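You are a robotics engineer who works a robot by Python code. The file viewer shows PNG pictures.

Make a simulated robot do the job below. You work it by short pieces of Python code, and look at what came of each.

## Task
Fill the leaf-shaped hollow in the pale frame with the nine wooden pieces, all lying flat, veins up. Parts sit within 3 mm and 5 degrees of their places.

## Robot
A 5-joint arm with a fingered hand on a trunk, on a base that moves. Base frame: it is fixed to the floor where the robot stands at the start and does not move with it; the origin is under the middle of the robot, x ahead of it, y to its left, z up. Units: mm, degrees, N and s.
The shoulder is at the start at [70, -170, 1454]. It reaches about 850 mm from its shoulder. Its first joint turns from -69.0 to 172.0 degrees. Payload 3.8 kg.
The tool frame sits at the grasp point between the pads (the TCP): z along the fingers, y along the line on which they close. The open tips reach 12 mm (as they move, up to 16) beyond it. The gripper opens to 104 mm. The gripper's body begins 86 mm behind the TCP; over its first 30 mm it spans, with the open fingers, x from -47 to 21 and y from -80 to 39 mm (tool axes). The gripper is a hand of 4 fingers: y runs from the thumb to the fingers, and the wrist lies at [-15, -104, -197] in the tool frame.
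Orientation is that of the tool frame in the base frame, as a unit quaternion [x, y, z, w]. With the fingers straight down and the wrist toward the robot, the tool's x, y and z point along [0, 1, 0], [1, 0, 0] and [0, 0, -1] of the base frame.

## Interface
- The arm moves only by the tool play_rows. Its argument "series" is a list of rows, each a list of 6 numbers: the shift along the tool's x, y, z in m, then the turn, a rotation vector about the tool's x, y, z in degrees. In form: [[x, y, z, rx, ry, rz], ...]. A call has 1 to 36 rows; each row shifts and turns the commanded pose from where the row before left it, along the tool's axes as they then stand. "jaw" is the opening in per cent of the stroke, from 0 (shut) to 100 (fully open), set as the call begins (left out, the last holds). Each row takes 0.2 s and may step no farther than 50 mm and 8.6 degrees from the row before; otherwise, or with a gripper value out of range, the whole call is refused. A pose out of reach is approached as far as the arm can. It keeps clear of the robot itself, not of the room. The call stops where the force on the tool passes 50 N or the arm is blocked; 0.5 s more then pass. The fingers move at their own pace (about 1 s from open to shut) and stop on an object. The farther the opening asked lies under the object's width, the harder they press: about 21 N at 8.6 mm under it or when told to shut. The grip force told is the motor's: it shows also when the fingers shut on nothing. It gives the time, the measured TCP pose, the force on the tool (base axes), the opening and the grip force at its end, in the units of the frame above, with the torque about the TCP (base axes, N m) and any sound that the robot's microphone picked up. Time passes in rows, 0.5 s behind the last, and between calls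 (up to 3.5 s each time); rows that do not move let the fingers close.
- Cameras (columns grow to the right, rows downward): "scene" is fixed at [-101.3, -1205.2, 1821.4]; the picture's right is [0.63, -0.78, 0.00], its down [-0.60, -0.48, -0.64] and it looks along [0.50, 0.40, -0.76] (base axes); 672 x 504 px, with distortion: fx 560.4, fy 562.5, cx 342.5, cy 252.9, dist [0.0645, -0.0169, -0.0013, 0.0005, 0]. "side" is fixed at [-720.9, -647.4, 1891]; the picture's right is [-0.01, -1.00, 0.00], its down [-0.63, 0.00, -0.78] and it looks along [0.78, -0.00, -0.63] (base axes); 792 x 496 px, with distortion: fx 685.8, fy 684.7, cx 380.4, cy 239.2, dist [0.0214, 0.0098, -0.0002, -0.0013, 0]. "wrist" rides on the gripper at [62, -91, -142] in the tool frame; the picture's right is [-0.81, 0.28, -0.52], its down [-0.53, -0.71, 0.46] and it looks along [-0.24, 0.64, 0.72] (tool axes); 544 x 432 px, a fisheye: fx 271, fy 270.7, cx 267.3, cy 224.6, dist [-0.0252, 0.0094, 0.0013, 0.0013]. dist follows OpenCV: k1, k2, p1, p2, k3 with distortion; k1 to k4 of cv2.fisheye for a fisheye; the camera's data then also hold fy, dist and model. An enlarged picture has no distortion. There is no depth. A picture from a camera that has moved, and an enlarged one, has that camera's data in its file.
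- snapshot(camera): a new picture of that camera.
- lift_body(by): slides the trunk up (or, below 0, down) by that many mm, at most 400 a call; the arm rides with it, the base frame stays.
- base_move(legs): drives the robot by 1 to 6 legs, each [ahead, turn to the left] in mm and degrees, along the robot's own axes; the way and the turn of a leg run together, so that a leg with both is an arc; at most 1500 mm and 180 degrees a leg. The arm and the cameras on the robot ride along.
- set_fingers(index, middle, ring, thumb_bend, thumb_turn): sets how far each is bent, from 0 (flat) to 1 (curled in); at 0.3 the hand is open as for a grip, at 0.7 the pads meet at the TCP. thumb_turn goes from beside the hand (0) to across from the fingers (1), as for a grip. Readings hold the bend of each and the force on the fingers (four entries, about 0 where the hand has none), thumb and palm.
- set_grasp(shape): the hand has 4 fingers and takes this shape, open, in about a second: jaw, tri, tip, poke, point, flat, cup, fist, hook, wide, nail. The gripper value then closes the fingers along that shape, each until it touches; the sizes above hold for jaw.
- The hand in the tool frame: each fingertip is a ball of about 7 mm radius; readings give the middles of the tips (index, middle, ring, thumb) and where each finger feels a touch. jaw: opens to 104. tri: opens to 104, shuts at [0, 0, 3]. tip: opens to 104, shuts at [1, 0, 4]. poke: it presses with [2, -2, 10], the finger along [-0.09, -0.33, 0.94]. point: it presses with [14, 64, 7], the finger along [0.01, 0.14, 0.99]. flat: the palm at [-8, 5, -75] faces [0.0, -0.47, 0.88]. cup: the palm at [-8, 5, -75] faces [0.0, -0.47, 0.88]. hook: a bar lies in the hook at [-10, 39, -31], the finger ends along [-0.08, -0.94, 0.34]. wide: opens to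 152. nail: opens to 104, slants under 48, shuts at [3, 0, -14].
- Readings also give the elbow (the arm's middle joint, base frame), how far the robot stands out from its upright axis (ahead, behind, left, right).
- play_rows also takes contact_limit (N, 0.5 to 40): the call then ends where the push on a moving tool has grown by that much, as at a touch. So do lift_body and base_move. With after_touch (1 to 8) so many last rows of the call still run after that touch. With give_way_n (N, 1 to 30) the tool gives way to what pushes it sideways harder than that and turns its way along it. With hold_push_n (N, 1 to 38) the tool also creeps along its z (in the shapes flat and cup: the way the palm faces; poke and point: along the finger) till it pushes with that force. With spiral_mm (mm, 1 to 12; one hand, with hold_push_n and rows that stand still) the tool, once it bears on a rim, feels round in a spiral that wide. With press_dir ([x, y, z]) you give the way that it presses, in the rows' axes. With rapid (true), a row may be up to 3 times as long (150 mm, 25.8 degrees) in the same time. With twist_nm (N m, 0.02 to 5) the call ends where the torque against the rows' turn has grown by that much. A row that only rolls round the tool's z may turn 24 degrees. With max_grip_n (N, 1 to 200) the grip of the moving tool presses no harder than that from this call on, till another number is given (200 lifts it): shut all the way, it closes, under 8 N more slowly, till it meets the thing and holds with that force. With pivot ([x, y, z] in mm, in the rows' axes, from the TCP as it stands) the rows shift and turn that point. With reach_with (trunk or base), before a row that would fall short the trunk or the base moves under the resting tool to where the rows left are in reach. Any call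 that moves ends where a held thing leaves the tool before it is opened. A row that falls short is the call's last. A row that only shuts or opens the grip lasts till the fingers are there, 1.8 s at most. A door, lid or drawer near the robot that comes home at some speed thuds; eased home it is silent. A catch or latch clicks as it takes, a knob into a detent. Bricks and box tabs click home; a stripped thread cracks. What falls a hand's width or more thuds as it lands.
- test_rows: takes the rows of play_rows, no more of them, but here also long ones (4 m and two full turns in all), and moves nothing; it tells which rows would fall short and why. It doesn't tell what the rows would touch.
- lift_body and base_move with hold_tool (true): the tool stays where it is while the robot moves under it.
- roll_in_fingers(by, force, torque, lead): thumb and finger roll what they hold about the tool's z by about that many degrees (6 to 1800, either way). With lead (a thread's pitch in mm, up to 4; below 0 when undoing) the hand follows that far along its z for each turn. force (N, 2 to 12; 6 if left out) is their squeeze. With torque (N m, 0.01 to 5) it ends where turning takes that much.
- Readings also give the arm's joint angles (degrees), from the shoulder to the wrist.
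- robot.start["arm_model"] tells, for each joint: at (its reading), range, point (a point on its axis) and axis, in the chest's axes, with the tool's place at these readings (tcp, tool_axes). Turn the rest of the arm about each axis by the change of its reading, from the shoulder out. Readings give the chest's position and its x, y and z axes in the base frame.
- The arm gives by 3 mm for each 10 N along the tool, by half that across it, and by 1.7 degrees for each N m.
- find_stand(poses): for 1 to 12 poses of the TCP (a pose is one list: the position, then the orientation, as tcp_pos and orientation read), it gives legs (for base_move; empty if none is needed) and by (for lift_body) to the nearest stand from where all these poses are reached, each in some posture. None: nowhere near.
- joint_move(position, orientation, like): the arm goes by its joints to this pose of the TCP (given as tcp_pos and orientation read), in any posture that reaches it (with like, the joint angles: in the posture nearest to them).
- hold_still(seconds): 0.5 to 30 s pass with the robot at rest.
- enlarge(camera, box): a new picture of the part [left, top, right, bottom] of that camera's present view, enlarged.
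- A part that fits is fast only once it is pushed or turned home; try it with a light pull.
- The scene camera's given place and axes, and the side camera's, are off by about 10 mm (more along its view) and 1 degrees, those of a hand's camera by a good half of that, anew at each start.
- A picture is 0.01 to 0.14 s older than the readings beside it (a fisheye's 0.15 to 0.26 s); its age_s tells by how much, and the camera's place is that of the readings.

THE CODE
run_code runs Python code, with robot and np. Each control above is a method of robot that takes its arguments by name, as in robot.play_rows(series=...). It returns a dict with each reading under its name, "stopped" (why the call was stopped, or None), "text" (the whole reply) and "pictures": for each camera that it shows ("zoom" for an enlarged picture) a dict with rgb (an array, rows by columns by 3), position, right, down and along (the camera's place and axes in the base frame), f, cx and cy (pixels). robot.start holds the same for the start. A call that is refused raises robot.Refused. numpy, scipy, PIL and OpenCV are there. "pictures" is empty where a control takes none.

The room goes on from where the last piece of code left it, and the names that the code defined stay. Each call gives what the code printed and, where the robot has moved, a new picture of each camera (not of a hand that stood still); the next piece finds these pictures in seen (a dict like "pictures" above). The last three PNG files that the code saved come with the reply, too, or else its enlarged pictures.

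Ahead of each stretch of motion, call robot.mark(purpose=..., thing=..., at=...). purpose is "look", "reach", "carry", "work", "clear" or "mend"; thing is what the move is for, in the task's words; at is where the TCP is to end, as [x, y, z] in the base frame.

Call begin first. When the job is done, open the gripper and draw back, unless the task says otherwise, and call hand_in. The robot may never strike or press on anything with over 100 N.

Request:
begin()

```text
The code runs in /workdir/runs/start0.
clock: 0.0
tcp_pos: [350.9, -561.7, 1005.9]
orientation: [0.707, 0.707, 0.0, 0.0]
contact_force: [0.3, -0.2, -0.5]
torque: [0.01, -0.01, -0.02]
finger_gap: 103.7
grasp_force: 0.0
shape: jaw
bend: [0.3, 0.3, 0.3, 0.3, 0.97]
finger forces: [0.0, 0.0, 0.0, 0.0, 0.0, 0.0]
fingertips: [[6.0, 58.1, 3.8], [-10.8, 59.4, 3.7], [-27.9, 58.6, 0.1], [0.1, -58.7, 2.3]]
joint angles: [-53.0, 88.5, 0.0, 82.3, 0.0, 7.7, 88.5]
elbow: [80.2, -510.3, 1425.4]
trunk travel left (down, up): [-907.0, 33.0]
robot x, y, heading: [-1.4, 1.0, 0.0]
stands out: [427.0, 272.0, 309.0, 616.0]
chest position: [-0.3, -1.3, 1455.7]
chest axes: [[1.0, 0.0, 0.0], [0.0, 1.0, 0.0003], [0.0, -0.0003, 1.0]]
at 0 s; pictures: scene, wrist, side
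```

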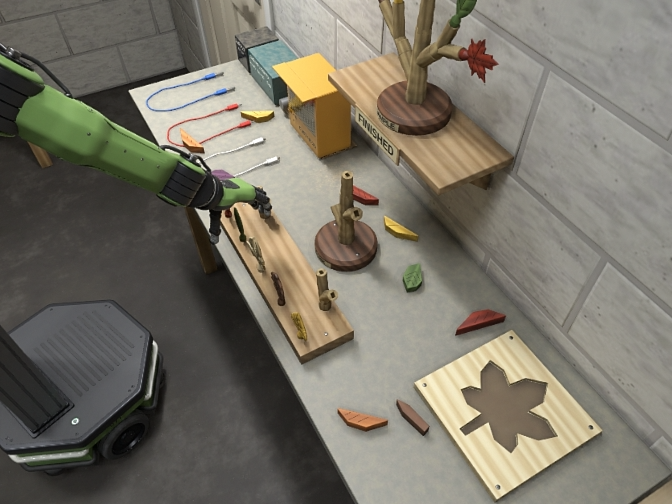

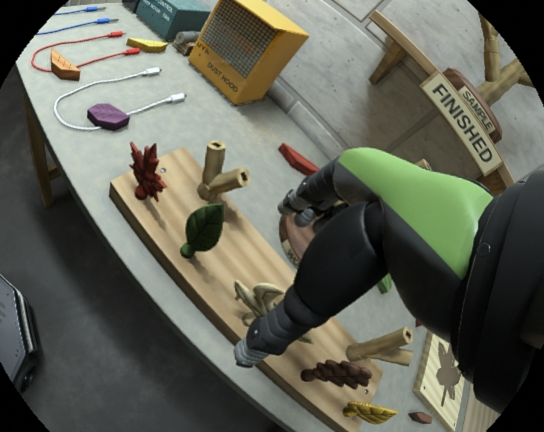

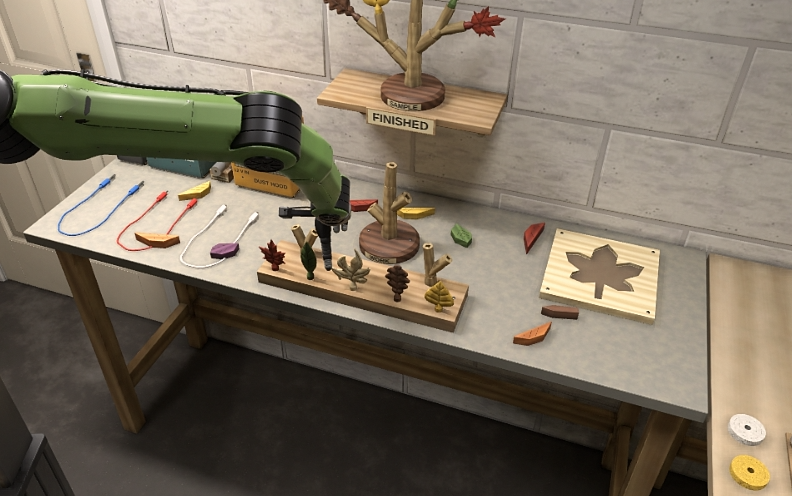

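```python
import numpy as np, cv2, json
from PIL import Image
print(robot.start.keys())
print(robot.start['text'] if 'text' in robot.start else '')
print(robot.start['arm_model'])
for k,p in robot.start['pictures'].items():
    print(k,{a:(b if a!='rgb' else b.shape) for a,b in p.items()})
r=robot.enlarge(camera='scene',box=[400,320,620,504])
print(r.keys()); print(r['text'])
p=r['pictures']['zoom']; print({a:(b if a!='rgb' else b.shape) for a,b in p.items()})
r=robot.enlarge(camera='side',box=[500,210,680,350])
p=r['pictures']['zoom']; print({a:(b if a!='rgb' else b.shape) for a,b in p.items()})
```

```text
dict_keys(['stopped', 'text', 'clock', 'tcp_pos', 'orientation', 'contact_force', 'torque', 'finger_gap', 'grasp_force', 'shape', 'bend', 'finger forces', 'fingertips', 'joint angles', 'elbow', 'trunk travel left (down, up)', 'robot x, y, heading', 'stands out', 'chest position', 'chest axes', 'pictures', 'arm_model'])
clock: 0.0
tcp_pos: [350.9, -561.7, 1005.9]
orientation: [0.707, 0.707, 0.0, 0.0]
contact_force: [0.3, -0.2, -0.5]
torque: [0.01, -0.01, -0.02]
finger_gap: 103.7
grasp_force: 0.0
shape: jaw
bend: [0.3, 0.3, 0.3, 0.3, 0.97]
finger forces: [0.0, 0.0, 0.0, 0.0, 0.0, 0.0]
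fingertips: [[6.0, 58.1, 3.8], [-10.8, 59.4, 3.7], [-27.9, 58.6, 0.1], [0.1, -58.7, 2.3]]
joint angles: [-53.0, 88.5, 0.0, 82.3, 0.0, 7.7, 88.5]
elbow: [80.2, -510.3, 1425.4]
trunk travel left (down, up): [-907.0, 33.0]
robot x, y, heading: [-1.4, 1.0, 0.0]
stands out: [427.0, 272.0, 309.0, 616.0]
chest position: [-0.3, -1.3, 1455.7]
chest axes: [[1.0, 0.0, 0.0], [0.0, 1.0, 0.0003], [0.0, -0.0003, 1.0]]
{'at': [-53.0, 88.52, 0.0, 82.3, 0.0, 7.7, 88.51], 'range': [[-66.0, 170.0], [-23.0, 147.0], [0.0, 0.0], [2.0, 144.0], [0.0, 0.0], [-115.0, 115.0], [-172.0, 172.0]], 'point': [[70.0, -100.0, 0.1], [70.0, -169.1, 0.1], [67.9, -271.0, -1.4], [80.8, -508.6, -28.7], [131.6, -550.1, -98.0], [246.1, -575.9, -250.9], [279.2, -575.9, -294.9]], 'axis': [[0.0, -1.0, 0.0003], [-0.6019, 0.0002, 0.7986], [0.0, 0.0, 0.0], [0.7983, -0.0257, 0.6017], [0.0, 0.0, 0.0], [0.7983, -0.0257, 0.6017], [0.6019, -0.0002, -0.7986]], 'slides': [False, False, False, False, False, False, False], 'tcp': [350.5, -561.0, -448.2], 'tool_axes': [[-0.0001, 1.0, -0.0003], [1.0, 0.0001, 0.0001], [0.0001, -0.0003, -1.0]]}
scene {'position': array([ -101.3, -1205.2,  1821.4]), 'right': array([ 0.6262, -0.7797,  0.    ]), 'down': array([-0.596 , -0.4787, -0.6448]), 'along': array([ 0.5027,  0.4038, -0.7644]), 'f': 560.4, 'cx': 342.5, 'cy': 252.9, 'fy': 562.5, 'dist': array([ 0.0645, -0.0169, -0.0013,  0.0005,  0.    ]), 'model': 'radial', 'age_s': 0.017, 'rgb': (504, 672, 3)}
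wrist {'position': array([ 261.8, -499.2, 1149. ]), 'right': array([ 0.2743, -0.8114,  0.5161]), 'down': array([-0.714 , -0.5314, -0.4558]), 'along': array([ 0.6441, -0.2434, -0.7252]), 'f': 271.0, 'cx': 267.3, 'cy': 224.6, 'fy': 270.7, 'dist': array([-0.0252,  0.0094,  0.0013,  0.0013]), 'model': 'fisheye', 'age_s': 0.22, 'rgb': (432, 544, 3)}
side {'position': array([-720.9, -647.4, 1891. ]), 'right': array([-0.0055, -1.    ,  0.    ]), 'down': array([-0.6273,  0.0034, -0.7787]), 'along': array([ 0.7787, -0.0043, -0.6273]), 'f': 685.8, 'cx': 380.4, 'cy': 239.2, 'fy': 684.7, 'dist': array([ 0.0214,  0.0098, -0.0002, -0.0013,  0.    ]), 'model': 'radial', 'age_s': 0.032, 'rgb': (496, 792, 3)}
dict_keys(['stopped', 'text', '2.79 times; it has an f, cx and cy of its own', 'pictures'])
2.79 times; it has an f, cx and cy of its own
{'position': array([ -101.3, -1205.2,  1821.4]), 'right': array([ 0.6262, -0.7797,  0.    ]), 'down': array([-0.596 , -0.4787, -0.6448]), 'along': array([ 0.5027,  0.4038, -0.7644]), 'f': 1561.3, 'cx': -123.9, 'cy': -184.0, 'age_s': 0.017, 'rgb': (506, 672, 3)}
{'position': array([-720.9, -647.4, 1891. ]), 'right': array([-0.0055, -1.    ,  0.    ]), 'down': array([-0.6273,  0.0034, -0.7787]), 'along': array([ 0.7787, -0.0043, -0.6273]), 'f': 2438.4, 'cx': -347.9, 'cy': 103.8, 'age_s': 0.032, 'rgb': (498, 792, 3)}
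at 0 s; pictures: 002_zoom.png, 003_zoom.png
```

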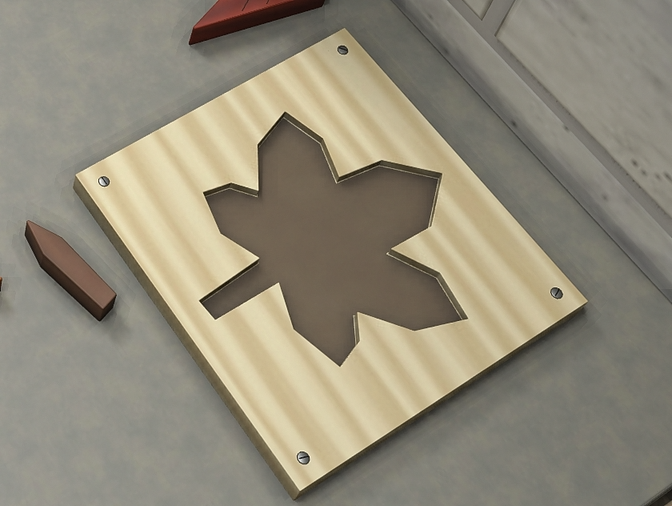

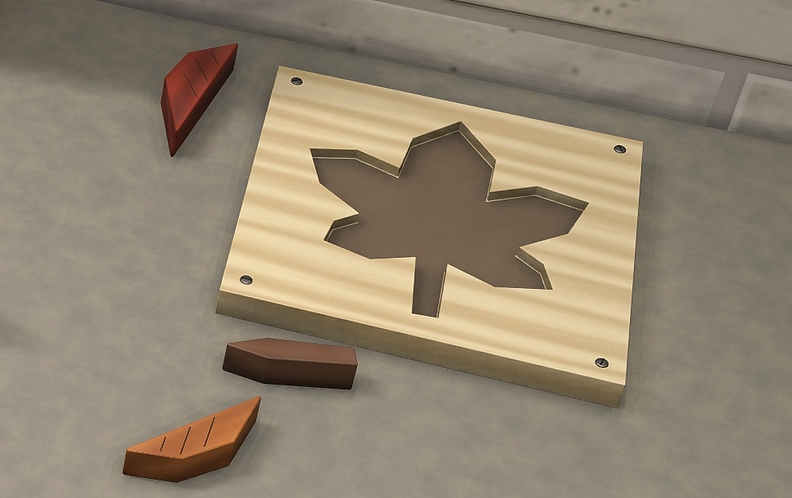

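```python
import os
print(os.getcwd(), os.listdir('.'))
Z={}
def zoom(cam,cx,cy,scale=6):
    W,H={'scene':(672,504),'side':(792,496),'wrist':(544,432)}[cam]
    w,h=W/scale,H/scale
    l=min(max(cx-w/2,0),W-w); t=min(max(cy-h/2,0),H-h)
    r=robot.enlarge(camera=cam,box=[int(round(l)),int(round(t)),int(round(l+w)),int(round(t+h))])
    return r['pictures']['zoom']
loc={'yelA':((257,115),(195,191)),'orgA':((191,141),(157,240)),'purple':((222,175),(224,250)),
'redA':((364,196),(362,205)),'yelB':((400,229),(416,212)),'green':((413,277),(461,235)),
'redB':((481,320),(534,237)),'stem':((412,416),(560,312)),'orgB':((362,419),(532,334))}
for k,(a,b) in loc.items():
    Z[k,'scene']=zoom('scene',*a); Z[k,'side']=zoom('side',*b)
def crop(p,s=330):
    im=p['rgb'];h,w=im.shape[:2]
    return im[h//2-s//2:h//2+s//2,w//2-200:w//2+200]
ks=list(loc)
for cam in ['scene','side']:
    im=np.vstack([np.hstack([crop(Z[ks[i*3+j],cam]) for j in range(3)]) for i in range(3)])
    Image.fromarray(im).save(f'mos_{cam}.png')
```

```text
/workdir/runs/start0 ['now.json', '.link', '.new', '.mark', '.shown', 'printed.txt', 'pics']
at 0 s; pictures: mos_scene.png, mos_side.png
```

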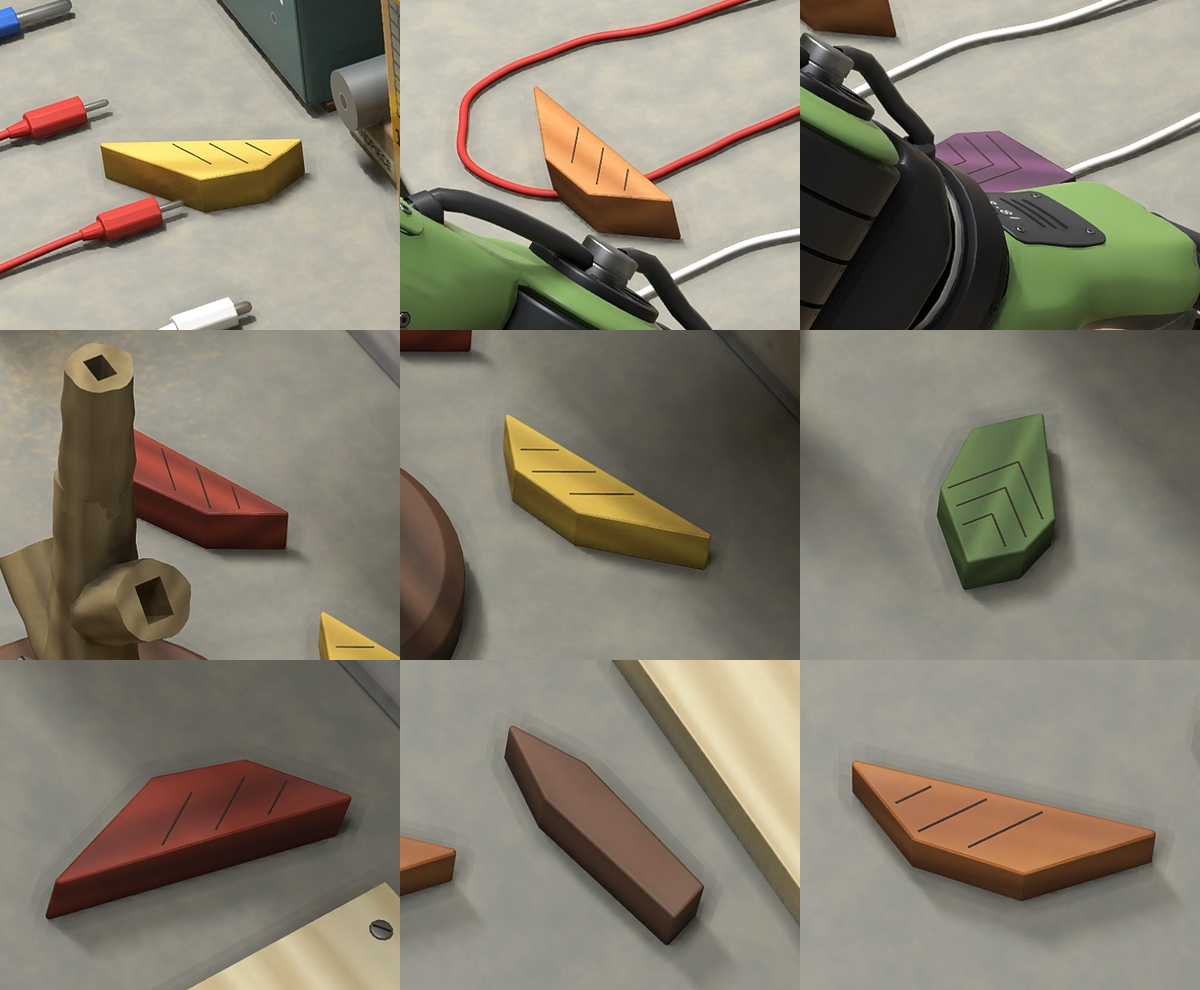

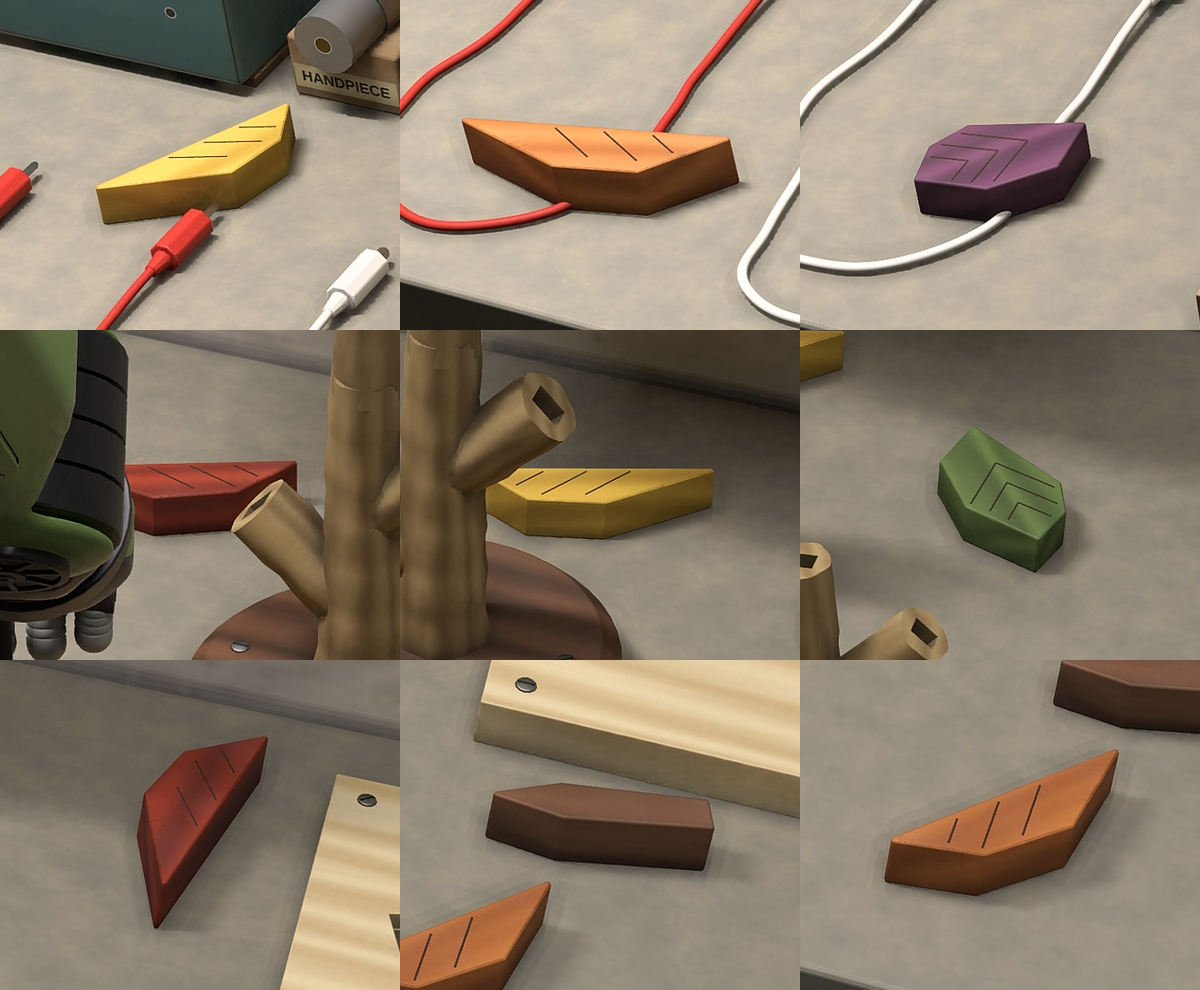

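```python
from scipy.spatial.transform import Rotation as Rot
from scipy.optimize import least_squares
np.set_printoptions(precision=2,suppress=True,linewidth=160)
def nrm(p,uv):
    uv=np.atleast_2d(np.array(uv,float))
    if 'dist' in p and p.get('model')=='radial':
        K=np.array([[p['f'],0,p['cx']],[0,p['fy'],p['cy']],[0,0,1]])
        return cv2.undistortPoints(uv.reshape(-1,1,2),K,p['dist']).reshape(-1,2)
    if 'dist' in p and p.get('model')=='fisheye':
        K=np.array([[p['f'],0,p['cx']],[0,p['fy'],p['cy']],[0,0,1]])
        return cv2.fisheye.undistortPoints(uv.reshape(-1,1,2),K,p['dist']).reshape(-1,2)
    return (uv-[p['cx'],p['cy']])/p['f']
def camR(p):
    R=np.array([p['right'],p['down'],p['along']]).T
    u,s,vt=np.linalg.svd(R); return u@vt
def tri(rays):
    A=np.zeros((3,3));b=np.zeros(3)
    for o,d in rays:
        d=d/np.linalg.norm(d);M=np.eye(3)-np.outer(d,d);A+=M;b+=M@o
    X=np.linalg.solve(A,b)
    return X,[np.linalg.norm(np.cross(X-o,d/np.linalg.norm(d))) for o,d in rays]
def ray(p,uv):
    n=nrm(p,uv)[0]; return p['position'],camR(p)@np.array([n[0],n[1],1])
S=robot.start['pictures']
for a,b in [((513,331),(556,228)),((415,383),(540,291)),((602,432),(662,248)),((496,497),(657,314)),((347,173),(391,165)),((321,271),(428,246)),((129,90),(23,231))]:
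    print(tri([ray(S['scene'],a),ray(S['side'],b)]))
Z['frame','scene']=zoom('scene',506,408,5.0)
Z['frame','side']=zoom('side',602,271,5.5)
```

```text
(array([  590.46, -1085.98,   861.5 ]), [np.float64(6.331128942115168), np.float64(6.331128942114926)])
(array([  366.98, -1001.8 ,   866.32]), [np.float64(2.0260494007161394), np.float64(2.02604940071588)])
(array([  481.41, -1299.51,   890.08]), [np.float64(4.305980566234525), np.float64(4.305980566234648)])
(array([  269.55, -1215.53,   895.03]), [np.float64(0.09550895400339496), np.float64(0.09550895400386203)])
(array([ 568.4 , -678.8 , 1062.43]), [np.float64(1.5915543873282314), np.float64(1.5915543873285434)])
(array([ 394.66, -753.74,  973.65]), [np.float64(0.18749597354305705), np.float64(0.18749597354330624)])
(array([663.22, 251.58, 806.74]), [np.float64(0.11033449018398037), np.float64(0.11033449018406631)])
at 0 s; pictures: 022_zoom.png, 023_zoom.png
```

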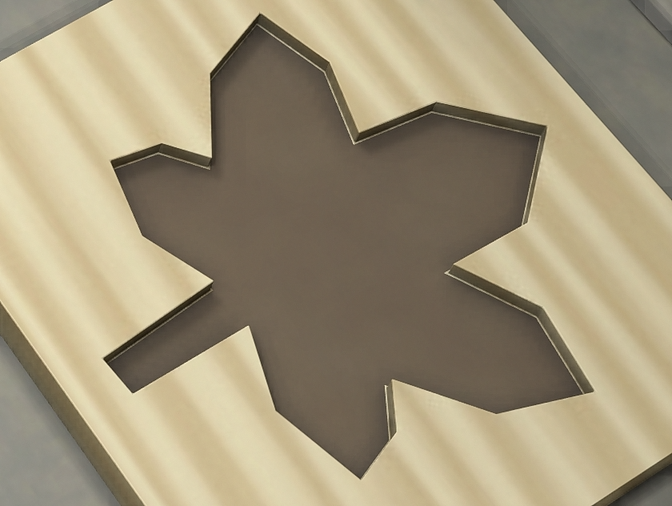

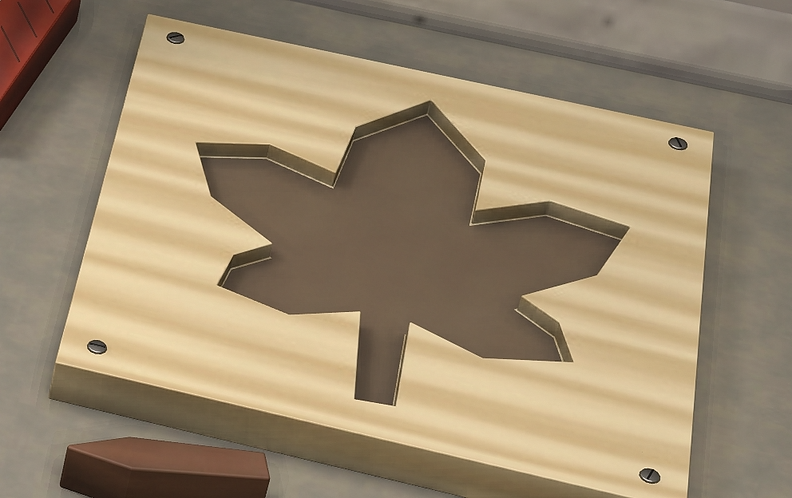

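```python
Z['hand','scene']=zoom('scene',240,215,6)
Z['hand','side']=zoom('side',325,240,6)
r=robot.enlarge(camera='wrist',box=[30,10,200,145]); Z['left','wrist']=r['pictures']['zoom']
print({a:(b if a!='rgb' else b.shape) for a,b in Z['left','wrist'].items()})
```

```text
{'position': array([ 261.8, -499.2, 1149. ]), 'right': array([ 0.27, -0.81,  0.52]), 'down': array([-0.71, -0.53, -0.46]), 'along': array([ 0.64, -0.24, -0.73]), 'f': 289.0, 'cx': 619.6, 'cy': 619.6, 'age_s': 0.22, 'rgb': (544, 544, 3)}
at 0 s; pictures: 024_zoom.png, 025_zoom.png, 026_zoom.png
```

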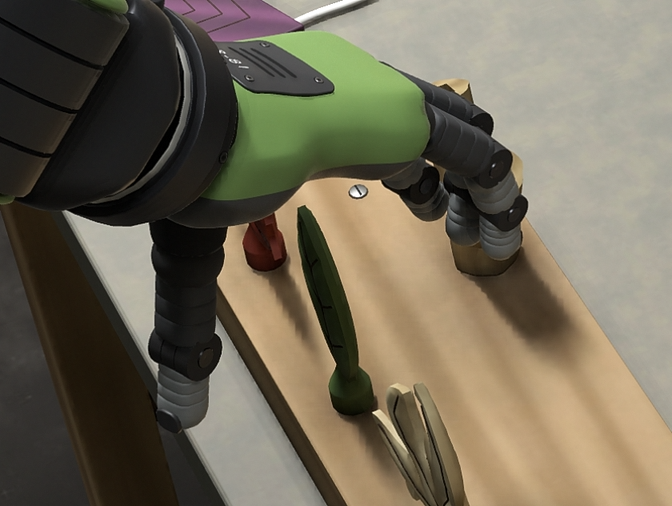

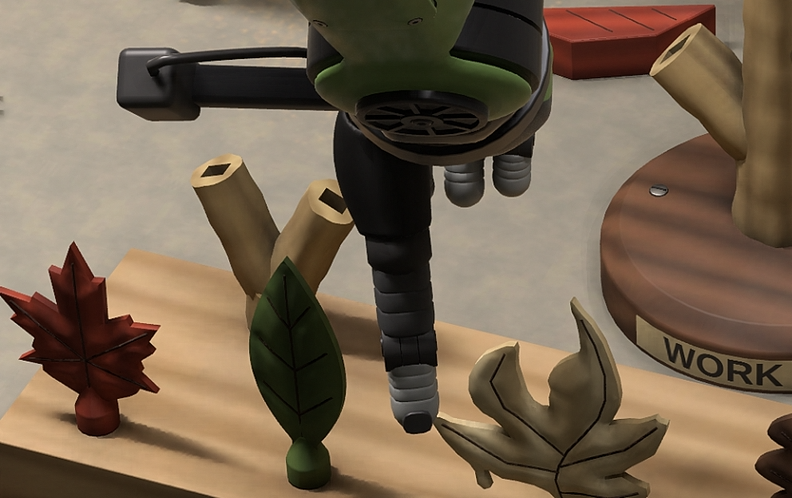

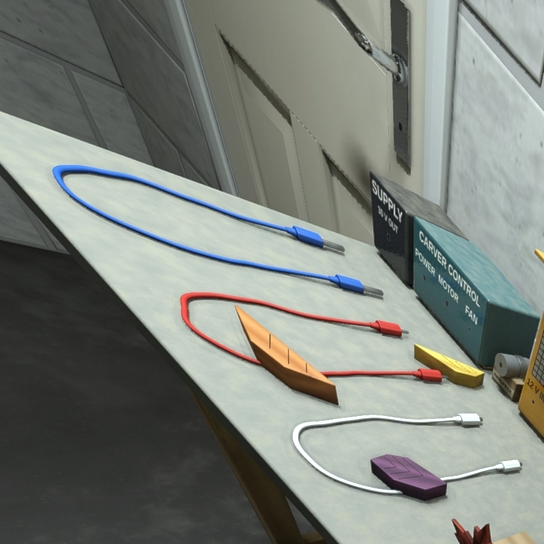

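```python
r=robot.enlarge(camera='wrist',box=[370,320,510,431]); Z['frame','wrist']=r['pictures']['zoom']
r=robot.enlarge(camera='wrist',box=[240,135,366,235]); Z['fing','wrist']=r['pictures']['zoom']
r=robot.enlarge(camera='wrist',box=[200,310,291,382]); Z['thumb','wrist']=r['pictures']['zoom']
print({a:(b if a!='rgb' else b.shape) for a,b in Z['frame','wrist'].items()})
```

```text
{'position': array([ 261.8, -499.2, 1149. ]), 'right': array([ 0.27, -0.81,  0.52]), 'down': array([-0.71, -0.53, -0.46]), 'along': array([ 0.64, -0.24, -0.73]), 'f': 310.1, 'cx': -121.3, 'cy': -121.3, 'age_s': 0.22, 'rgb': (544, 544, 3)}
at 0 s; pictures: 027_zoom.png, 028_zoom.png, 029_zoom.png
```

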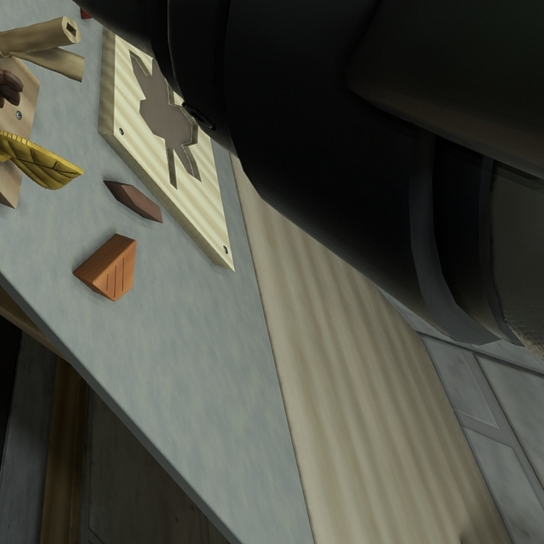

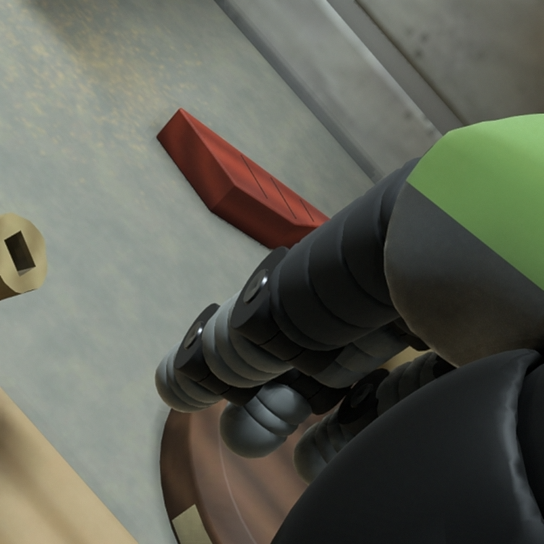

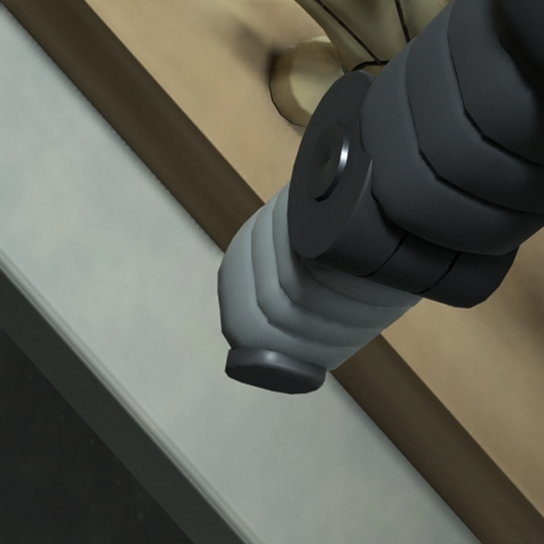

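```python
from scipy.ndimage import map_coordinates, gaussian_filter
def edge_pts(img,a,b,rad=3.0,n=None,trim=0.15,sig=0.8):
    a=np.array(a,float);b=np.array(b,float);L=np.linalg.norm(b-a);t=(b-a)/L;nn=np.array([-t[1],t[0]])
    n=n or max(5,int(L/3))
    s=np.linspace(trim,1-trim,n);o=np.arange(-rad-1,rad+1.01,0.25)
    P=a+s[:,None,None]*(b-a)+o[None,:,None]*nn
    prof=np.stack([map_coordinates(img[...,c],[P[...,1],P[...,0]],order=1,mode='nearest') for c in range(3)],-1)
    prof=gaussian_filter(prof,(0.7,sig*4,0))
    g=np.linalg.norm(np.gradient(prof,axis=1),axis=2); g[:,:4]=0;g[:,-4:]=0
    i=g.argmax(1);r=np.arange(n)
    y0,y1,y2=g[r,i-1],g[r,i],g[r,i+1]
    d=np.clip(0.5*(y0-y2)/(y0-2*y1+y2-1e-9),-.5,.5)
    off=o[i]+d*0.25
    return a+s[:,None]*(b-a)+off[:,None]*nn, y1*4
def fitline(P):
    v=cv2.fitLine(P.astype(np.float32),cv2.DIST_HUBER,0.5,0.01,0.01).ravel()
    return np.array([v[2],v[3]],float),np.array([v[0],v[1]],float)
def inter(l1,l2):
    s=np.linalg.solve(np.array([l1[1],-l2[1]]).T,l2[0]-l1[0]);return l1[0]+s[0]*l1[1]
def refine_poly(p,V,rad=2.5):
    img=p['rgb'].astype(float);V=np.array(V,float);n=len(V)
    L=[fitline(edge_pts(img,V[i],V[(i+1)%n],rad)[0]) for i in range(n)]
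    return np.array([inter(L[i-1],L[i]) for i in range(n)])
hs=[(355,399),(395,406),(411,323),(484,357),(573,362),(559,323),(522,297),(597,274),(630,227),(549,201),(476,209),(485,160),(431,100),(355,127),(334,173),(269,144),(196,142),(211,196),(272,244),(232,255),(217,285),(289,314),(360,311)]
hc=[(103,358),(133,393),(249,325),(276,410),(360,479),(396,432),(393,379),(497,413),(594,391),(541,307),(453,264),(527,224),(547,125),(435,102),(358,135),(328,63),(260,13),(210,74),(211,158),(161,143),(110,161),(142,236),(213,282)]
HS=refine_poly(Z['frame','side'],hs,2); HC=refine_poly(Z['frame','scene'],hc,2)
print(np.hstack([HS-hs,HC-hc]).T)
def mos2zoom(k,cam,pts):
    i=ks.index(k);h,w=Z[k,cam]['rgb'].shape[:2]
    return np.array([(np.nan,np.nan) if q is None else (q[0]-400*(i%3)+w//2-200,q[1]-330*(i//3)+h//2-165) for q in pts])
picks={'scene':{
'yelA':[(101,144),(302,140),(263,173),(200,180)],'orgA':[(535,87),(672,201),(595,197),(547,159)],
'redA':[None,(288,515),(208,514),None],'yelB':[(710,535),(507,414),(513,470),(577,513)],
'green':[(1043,414),(1054,515),(1022,552),(963,562),(938,489),(972,429)],
'redB':[(55,882),(351,796),(246,760),(152,777)],'stem':[(511,727),(585,762),(703,887),(673,917),(545,799)],
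'orgB':[(1155,831),(853,761),(915,840),(1025,874)],'purple':[None]*6},
'side':{'yelA':[(96,187),(289,103),(282,138),(231,173)],'orgA':[(463,118),(729,139),(641,171),(551,167)],
'purple':[(1086,123),(1076,155),(1001,184),(917,181),(925,148),(965,125)],
'redA':[None,(297,461),(238,492),(153,499)],'yelB':[(713,469),None,(526,502),(607,503)],
'green':[(974,427),(1061,481),(1066,513),(1037,543),(967,509),(940,461)],
'redB':[(157,899),(267,737),(185,752),(145,795)],'stem':[(493,793),(558,783),(709,800),(714,829),(555,817)],
'orgB':[(1117,749),(891,843),(981,853),(1069,829)]}}
def toolpose(r): return np.array(r['tcp_pos'],float),Rot.from_quat(r['orientation']).as_matrix()
P0,R0=toolpose(robot.start)
NOM={c:(S[c]['position'].copy(),camR(S[c])) for c in ['scene','side']}
NOM['wrist']=(R0.T@(S['wrist']['position']-P0),R0.T@camR(S['wrist']))
print(NOM['wrist'])
def unit(p,uv):
    n=nrm(p,uv);d=np.c_[n,np.ones(len(n))];return d/np.linalg.norm(d,axis=1,keepdims=True)
OBS=[] # cam, pose(for wrist), pointname, unit dir, sigma(rad)
def addobs(cam,p,name,uv,spx=1.0,pose=None):
    if uv is None or np.isnan(uv[0]): return
    d=unit(p,uv)[0]; OBS.append((cam,pose,name,d,np.hypot(spx/p['f']*d[2],0.00015)))
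for i in range(23):
    addobs('side',Z['frame','side'],f'H{i}',HS[i],0.7);addobs('scene',Z['frame','scene'],f'H{i}',HC[i],0.7)
for cam in picks:
    for k,v in picks[cam].items():
        for i,uv in enumerate(mos2zoom(k,cam,v)): addobs(cam,Z[k,cam],f'P{k}{i}',uv,2.0)
# wrist picks
pw=(P0,R0)
for n,uv in [('PorgA0',(235,306)),('PorgA1',(335,384)),('PyelA0',(415,344)),('PyelA1',(484,373)),('Ppurple0',(447,483)),('Ppurple3',(371,460))]: addobs('wrist',Z['left','wrist'],n,uv,1.5,pw)
for n,uv in [('PredA0',(181,108))]: addobs('wrist',Z['fing','wrist'],n,uv,2,pw)
addobs('wrist',Z['frame','wrist'],'Hs0',(121.5,132),1.5,pw);addobs('wrist',Z['frame','wrist'],'Hs1',(225.5,249.5),1.5,pw)
addobs('side',Z['frame','side'],'Hs0',(97,347),2);addobs('side',Z['frame','side'],'Hs1',(650,476),2)
z2={'f':1561.3,'cx':-123.9,'cy':-184.0}
addobs('scene',z2,'Hs0',(103.5,181),1.5);addobs('scene',z2,'Hs1',(303.5,458),1.5)
addobs('scene',z2,'Hs2',(557,293),1.5);addobs('scene',z2,'Hs3',(343,49.5),1.5)
addobs('side',Z['frame','side'],'Hs2',(678,143),2);addobs('side',Z['frame','side'],'Hs3',(176,38),2)
FIX={}
tips=np.array(robot.start['fingertips'])
for i,n in enumerate(['index','middle','ring','thumb']): FIX['T0'+n]=P0+R0@tips[i]
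addobs('scene',Z['hand','scene'],'T0thumb',(183,409),6);addobs('scene',Z['hand','scene'],'T0ring',(501,238),5);addobs('scene',Z['hand','scene'],'T0middle',(467,225),5)
addobs('side',Z['hand','side'],'T0thumb',(414,408),6);addobs('side',Z['hand','side'],'T0middle',(464,188),4);addobs('side',Z['hand','side'],'T0ring',(512,178),4)
addobs('wrist',Z['thumb','wrist'],'T0thumb',(285,295),15,pw);addobs('wrist',Z['fing','wrist'],'T0middle',(251,427),5,pw);addobs('wrist',Z['fing','wrist'],'T0index',(186,381),5,pw)
CAMS=['scene','side','wrist']
def campose(cam,x,pose=None):
    c,R=NOM[cam];c=c+R@x[:3];R=R@Rot.from_rotvec(np.radians(x[3:6])).as_matrix()
    if cam=='wrist': return pose[0]+pose[1]@c,pose[1]@R
    return c,R
def bundle(verbose=True):
    global CX,PT,ZF,ZP
    names=sorted({o[2] for o in OBS if o[2] not in FIX})
    X0=[]
    for n in names:
        o=[o for o in OBS if o[2]==n][0];c,R=campose(o[0],np.zeros(6),o[1]);d=R@o[3]
        X0.append((c+d*(860-c[2])/d[2])[:2])
    x0=np.r_[np.zeros(18),870,860,np.ravel(X0)]
    idx={n:i for i,n in enumerate(names)}
    def pts(x):
        XY=x[20:].reshape(-1,2)
        D={n:np.r_[XY[i],x[18] if n[0]=='H' else x[19]] for n,i in idx.items()};D.update(FIX);return D
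    def res(x):
        D=pts(x);r=[]
        cp={c:campose(c,x[6*i:6*i+6],(np.zeros(3),np.eye(3))) for i,c in enumerate(CAMS)}
        for cam,pose,n,d,s in OBS:
            c,R=cp[cam]
            if cam=='wrist': c,R=pose[0]+pose[1]@c,pose[1]@R
            v=R.T@(D[n]-c);dist=np.linalg.norm(v);v=v/dist
            r.append((v-d)/(np.hypot(s,0.8/dist) if n in FIX else s))
        r=np.concatenate(r)
        pr=np.r_[x[:6]/[6,6,12,.6,.6,.6],x[6:12]/[6,6,12,.6,.6,.6],x[12:18]/[3.5,3.5,7,.4,.4,.4]]
        return np.r_[r,pr]
    s=least_squares(res,x0,loss='soft_l1',f_scale=2)
    CX={c:s.x[6*i:6*i+6] for i,c in enumerate(CAMS)};PT=pts(s.x);ZF,ZP=s.x[18:20]
    r=res(s.x)[:-18].reshape(-1,3);e=np.linalg.norm(r,axis=1)
    cov=np.linalg.inv(s.jac.T@s.jac)
    if verbose:
        print(CX,ZF,ZP,'sd',np.sqrt(np.diag(cov))[:22],'rms',np.sqrt((e**2).mean()))
        for o,ee in zip(OBS,e):
            if ee>2.5: print(o[0],o[2],round(ee,1))
bundle()
for n in PT: print(n,PT[n][:2],end='; ')
```

```text
[[-1.27  0.31 -1.39 -1.61  0.15 -0.64 -1.67 -0.55 -0.13  0.16 -0.63 -0.01 -0.6   0.33  1.31  0.53 -0.97 -0.53  0.17  1.26 -0.67 -0.19 -0.03]
 [-0.37 -0.22 -1.63  0.62 -0.17 -1.12 -1.49  0.79 -0.5  -0.46  0.96  0.3  -0.36 -0.49 -0.25  0.1  -0.   -0.27 -0.95 -0.6  -0.36  0.31 -0.14]
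 [-1.04 -0.83 -0.75 -0.92 -0.23  0.06 -1.91 -1.32  0.46  1.33 -0.14 -0.23  0.09  1.09  0.57  1.1  -0.38 -0.62  0.39  0.43 -0.56 -0.2   0.52]
 [ 0.02  0.39 -0.43  0.07  0.06 -1.63 -0.79  0.49  0.18  0.2  -0.53 -1.92  0.61 -0.56 -2.52 -0.94 -0.66 -0.92 -0.44 -0.21 -0.79 -0.59 -1.58]]
(array([  62.5,  -89.1, -143.1]), array([[-0.81, -0.53, -0.24],
       [ 0.27, -0.71,  0.64],
       [-0.52,  0.46,  0.73]]))
{'scene': array([  2.64,   3.49, -10.22,  -0.08,  -0.47,  -0.68]), 'side': array([ 1.97,  4.21, 13.63,  0.04,  0.33,  0.28]), 'wrist': array([-4.85,  2.73, -0.74, -0.41,  0.31,  0.01])} 872.1000126473924 871.8266695738336 sd [3.56 3.75 7.62 0.18 0.16 0.19 4.26 2.82 9.24 0.11 0.17 0.15 1.28 1.3  1.88 0.24 0.24 0.18 2.11 2.05 2.43 3.75] rms 0.7805546263366343
side PredB0 5.0
H0 [  334.11 -1115.07]; H1 [  329.95 -1129.88]; H10 [  443.4  -1192.52]; H11 [  474.58 -1205.42]; H12 [  514.16 -1193.66]; H13 [  496.96 -1157.58]; H14 [  467.45 -1141.7 ]; H15 [  486.09 -1119.11]; H16 [  487.89 -1088.53]; H17 [  453.61 -1087.11]; H18 [  424.3  -1105.31]; H19 [  417.73 -1088.18]; H2 [  377.21 -1148.06]; H20 [  399.71 -1077.24]; H21 [  382.05 -1101.76]; H22 [  383.64 -1130.25]; H3 [  356.21 -1170.76]; H4 [  353.41 -1204.98]; H5 [  376.28 -1206.22]; H6 [  391.73 -1195.92]; H7 [  403.44 -1229.64]; H8 [  432.35 -1252.15]; H9 [  448.78 -1224.37]; Hs0 [  364.19 -1022.41]; Hs1 [  291.05 -1215.2 ]; Hs2 [  484.11 -1288.29]; Hs3 [  557.38 -1095.7 ]; Pgreen0 [ 597.83 -851.28]; Pgreen1 [ 562.04 -881.29]; Pgreen2 [ 541.56 -881.41]; Pgreen3 [ 524.3  -868.04]; Pgreen4 [ 545.16 -842.6 ]; Pgreen5 [ 575.65 -835.46]; PorgA0 [571.85 -84.07]; PorgA1 [ 558.2  -191.15]; PorgA2 [ 538.65 -162.26]; PorgA3 [ 541.92 -126.65]; PorgB0 [  266.98 -1010.3 ]; PorgB1 [ 226.28 -927.12]; PorgB2 [ 219.81 -956.53]; PorgB3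 [ 231.67 -988.02]; Ppurple0 [ 529.55 -335.89]; Ppurple1 [ 509.91 -334.91]; Ppurple2 [ 493.01 -309.08]; Ppurple3 [ 495.64 -277.08]; Ppurple4 [ 514.89 -276.46]; Ppurple5 [ 528.67 -289.39]; PredA0 [ 696.38 -564.46]; PredA1 [ 698.95 -662.1 ]; PredA2 [ 678.22 -637.2 ]; PredA3 [ 673.74 -602.09]; PredB0 [  504.02 -1003.41]; PredB1 [  597.68 -1062.83]; PredB2 [  588.03 -1028.17]; PredB3 [  561.36 -1007.31]; Pstem0 [ 309.19 -999.84]; Pstem1 [  314.13 -1023.58]; Pstem2 [  304.35 -1073.28]; Pstem3 [  290.93 -1071.69]; Pstem4 [  297.28 -1020.32]; PyelA0 [ 727.29 -153.56]; PyelA1 [ 789.44 -223.55]; PyelA2 [ 761.17 -225.98]; PyelA3 [ 737.23 -208.51]; PyelB0 [ 662.66 -802.6 ]; PyelB1 [ 664.42 -705.01]; PyelB2 [ 641.62 -724.59]; PyelB3 [ 639.54 -757.23]; T0index [ 409.  -555.7]; T0middle [ 410.3 -572.5]; T0ring [ 409.5 -589.6]; T0thumb [ 292.2 -561.6];
at 0 s; pictures: none, as the robot has not moved
```

```python
def cpose(cam,pose=None): return campose(cam,CX[cam],pose)
def proj(cam,p,X,pose=None):
    c,R=cpose(cam,pose);v=(np.atleast_2d(X)-c)@R
    if p.get('model')=='radial':
        K=np.array([[p['f'],0,p['cx']],[0,p['fy'],p['cy']],[0,0,1]])
        x,y=v[:,0]/v[:,2],v[:,1]/v[:,2];r2=x*x+y*y;k1,k2,p1,p2,k3=p['dist'];q=1+k1*r2+k2*r2**2+k3*r2**3
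        return np.c_[p['f']*(x*q+2*p1*x*y+p2*(r2+2*x*x))+p['cx'],p['fy']*(y*q+p1*(r2+2*y*y)+2*p2*x*y)+p['cy']]
    if p.get('model')=='fisheye':
        rr=np.hypot(v[:,0],v[:,1])+1e-9;th=np.arctan2(rr,v[:,2]);k=p['dist'];td=th*(1+k[0]*th**2+k[1]*th**4+k[2]*th**6+k[3]*th**8)
        return np.c_[p['f']*td*v[:,0]/rr+p['cx'],p['fy']*td*v[:,1]/rr+p['cy']]
    return v[:,:2]/v[:,2:]*p['f']+[p['cx'],p['cy']]
def back(cam,p,uv,z,pose=None):
    c,R=cpose(cam,pose);d=unit(p,uv)@R.T
    return c+d*((z-c[2])/d[:,2])[:,None]
def rect(cam,p,c,z,half=70,s=3,pose=None):
    n=int(2*half*s);g=(np.arange(n)+.5)/s-half
    X=np.stack(np.broadcast_arrays(c[0]-g[:,None],c[1]-g[None,:],z),-1).reshape(-1,3)
    uv=proj(cam,p,X,pose).reshape(n,n,2).astype(np.float32)
    return cv2.remap(p['rgb'],uv[...,0],uv[...,1],cv2.INTER_CUBIC)
NV={k:len(v) for k,v in picks['side'].items()}
PV={k:np.array([PT[f'P{k}{i}'][:2] for i in range(NV[k])]) for k in ks}
HV=np.array([PT[f'H{i}'][:2] for i in range(23)])
for cam in ['scene','side']:
    im=np.vstack([np.hstack([rect(cam,Z[ks[i*3+j],cam],PV[ks[i*3+j]].mean(0),ZP,65,3) for j in range(3)]) for i in range(3)])
    Image.fromarray(im).save(f'rect_{cam}.png')
Image.fromarray(np.hstack([rect(c,Z['frame',c],(420,-1160),ZF,110,3) for c in ['scene','side']])).save('rect_frame.png')
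def desc(V):
    n=len(V);L=[np.linalg.norm(V[(i+1)%n]-V[i]) for i in range(n)]
    A=[]
    for i in range(n):
        a=V[i-1]-V[i];b=V[(i+1)%n]-V[i];A.append(np.degrees(np.arccos(a@b/np.linalg.norm(a)/np.linalg.norm(b))))
    ar=0.5*sum(V[i,0]*V[(i+1)%n,1]-V[i,1]*V[(i+1)%n,0] for i in range(n))
    return np.round(L,1),np.round(A,1),round(ar)
for k in ks: print(k,*desc(PV[k]))
print(*desc(HV),sep='\n')
```

```text
yelA [93.6 28.4 29.6 55.8] [ 31.3  53.3 139.  136.4] -1635
orgA [107.9  34.9  35.8  52. ] [ 27.8  41.4 140.7 150.2] -1707
purple [19.7 30.9 32.1 19.3 18.9 46.5] [ 86.  126.1 142.1  96.6 135.  134.3] -1756
redA [97.7 32.4 35.4 43.9] [ 32.5  38.3 147.5 141.7] -1462
yelB [97.6 30.1 32.7 50.9] [ 28.   48.3 134.3 149.4] 1520
green [46.7 20.5 21.8 32.9 31.3 27.2] [ 75.5 140.3 141.9  88.4 142.5 131.3] -2022
redB [110.9  36.   33.9  57.5] [ 28.5  42.1 143.6 145.8] 1883
stem [24.3 50.7 13.5 51.8 23.7] [ 41.9 157.1  94.4  89.7 156.9] -977
orgB [92.6 30.1 33.6 41.7] [ 31.7  38.5 146.9 142.9] 1291
[15.4 50.6 30.9 34.3 22.9 18.6 35.7 36.6 32.3 32.3 33.7 41.3 40.  33.5 29.3 30.6 34.3 34.5 18.4 21.1 30.2 28.5 51.8]
[ 88.7  95.3  68.3 141.9  88.4 143.2  75.5 147.1  82.7 139.8  57.9 141.   81.1 143.8  78.8 143.8  89.  145.8  79.1 142.2  94.5 141.   69.8]
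16097
at 0 s; pictures: rect_scene.png, rect_side.png, rect_frame.png
```

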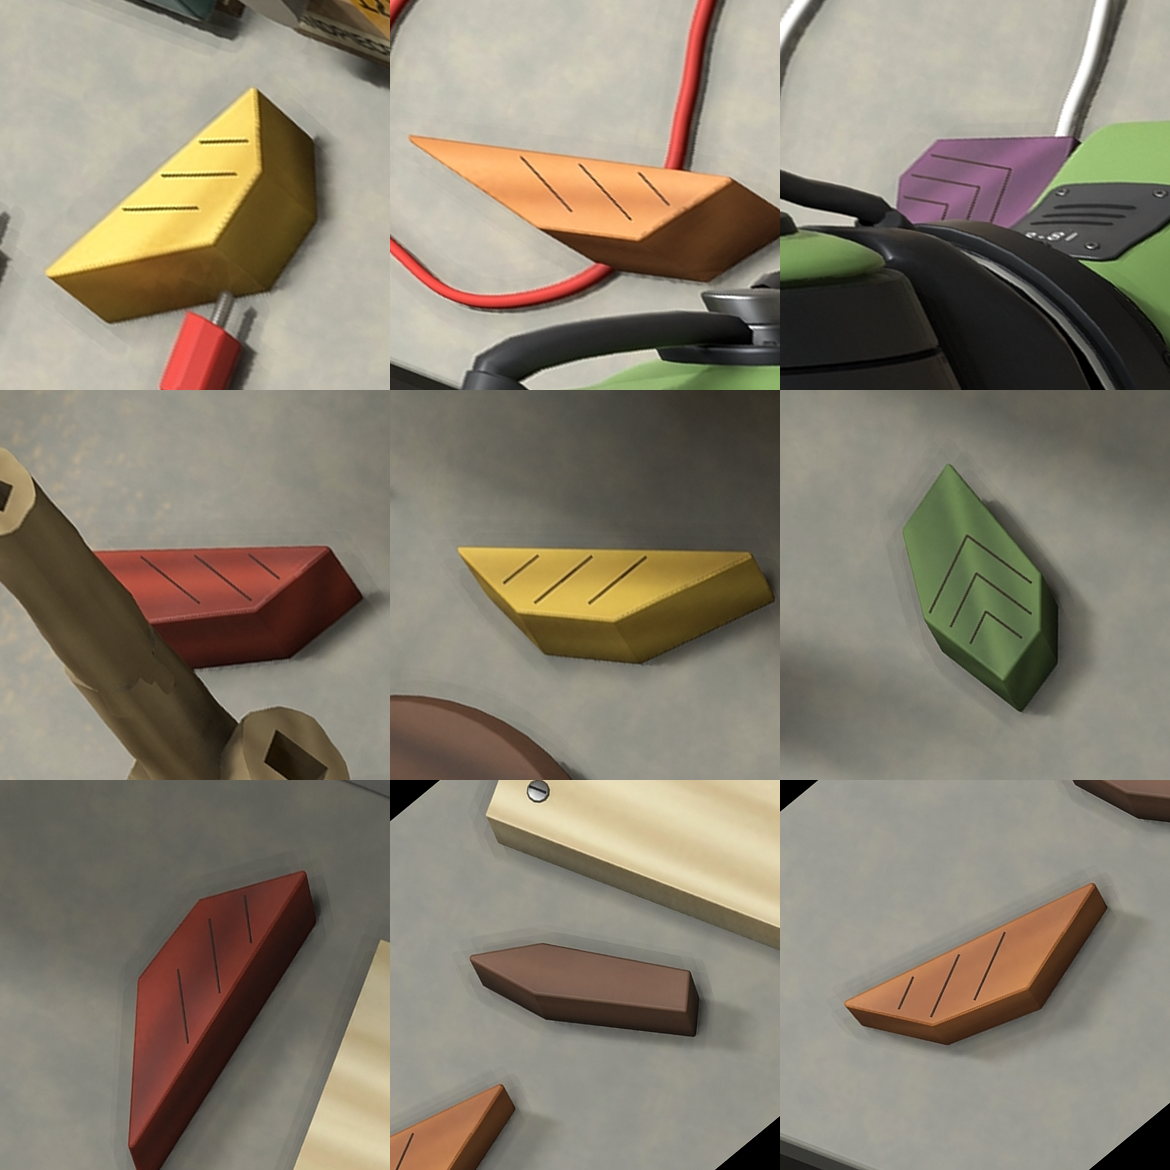

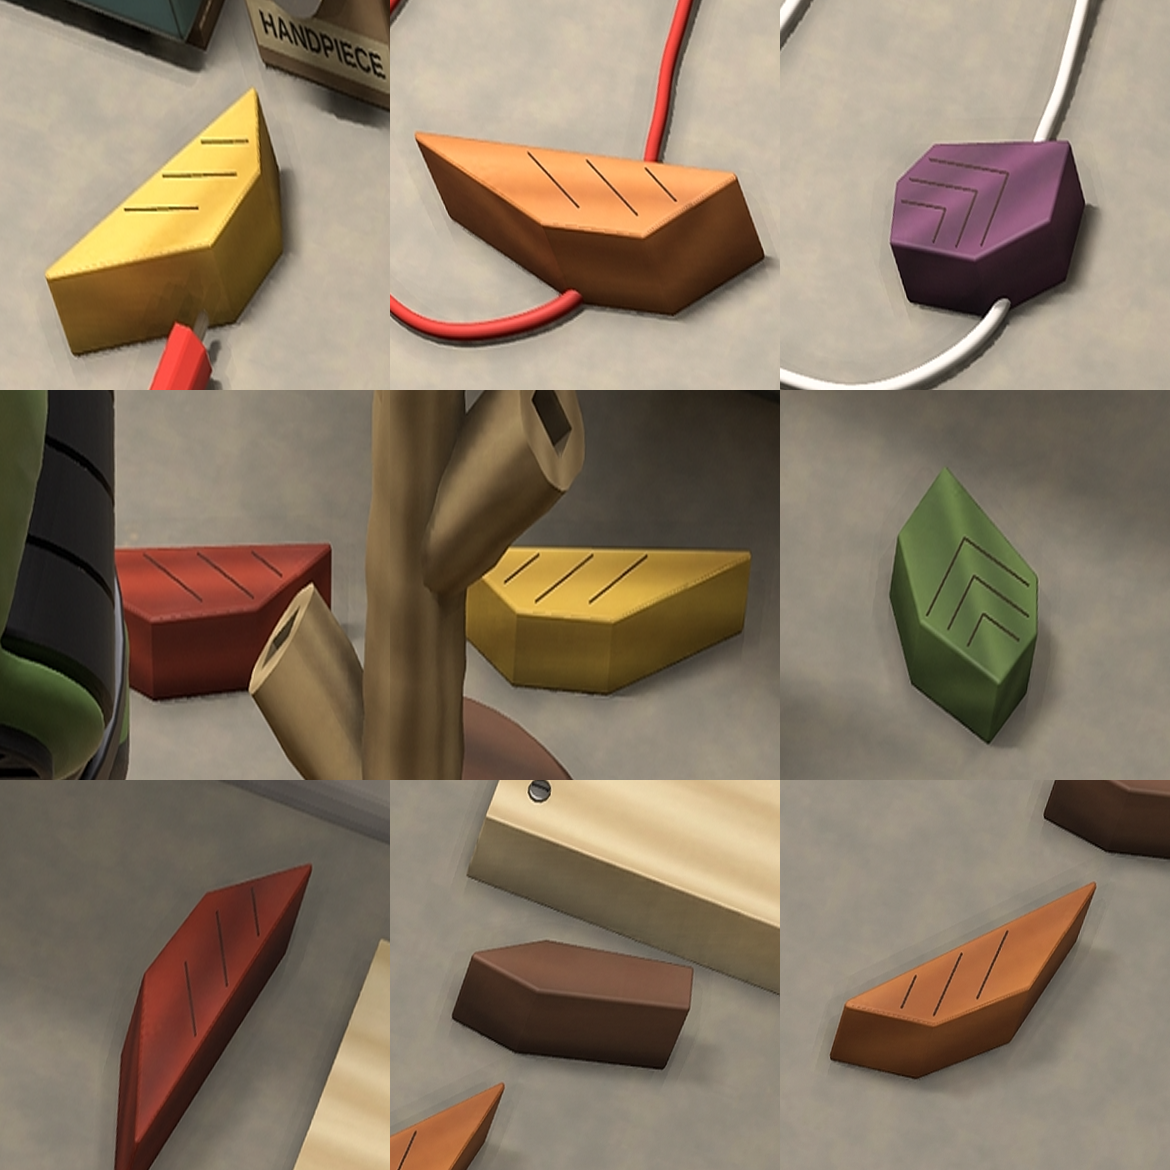

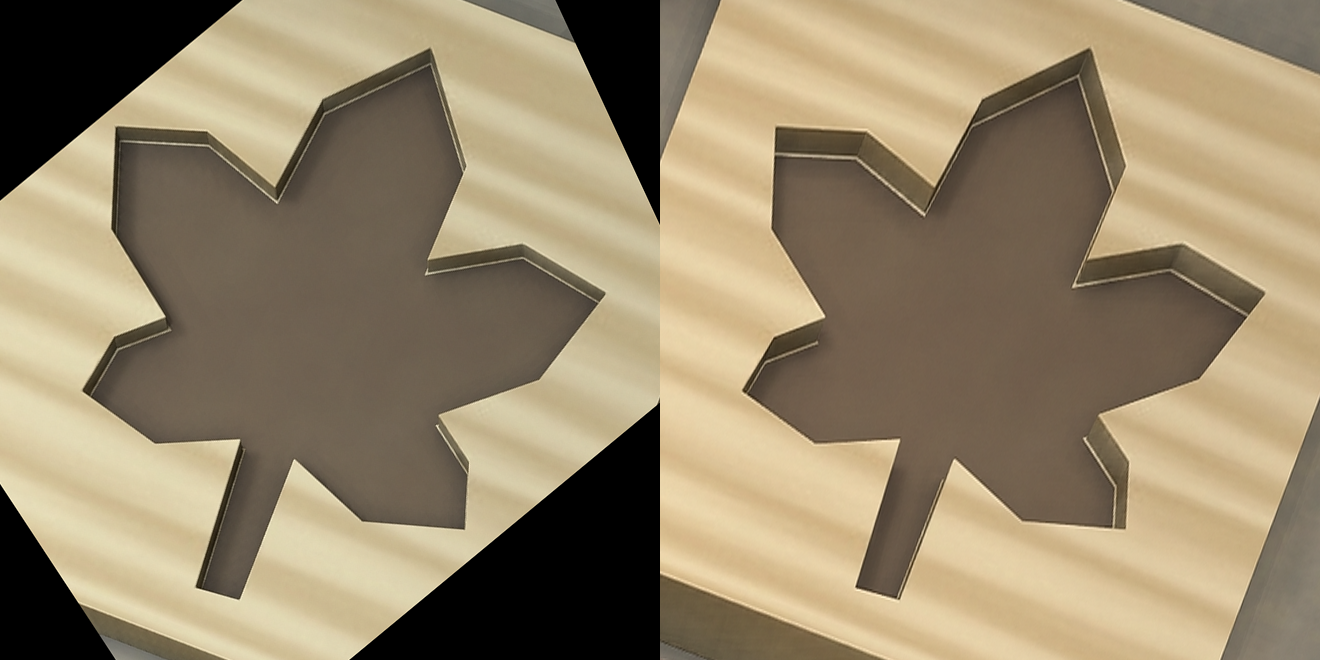

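```python
def big(cam,box):
    return robot.enlarge(camera=cam,box=box)['pictures']['zoom']
Z['mid','scene']=big('scene',[260,0,540,210])
Z['mid','side']=big('side',[210,0,545,210])
Z['base','scene']=big('scene',[0,180,336,504])
for k in [('mid','scene'),('mid','side'),('base','scene')]: print({a:(b if a!='rgb' else b.shape) for a,b in Z[k].items() if a in('f','cx','cy','rgb')})
```

```text
{'f': 1353.7, 'cx': 198.9, 'cy': 603.8, 'rgb': (506, 672, 3)}
{'f': 1623.9, 'cx': 402.4, 'cy': 566.4, 'rgb': (498, 792, 3)}
{'f': 885.0, 'cx': 531.3, 'cy': 114.4, 'rgb': (506, 672, 3)}
at 0 s; pictures: 030_zoom.png, 031_zoom.png, 032_zoom.png
```

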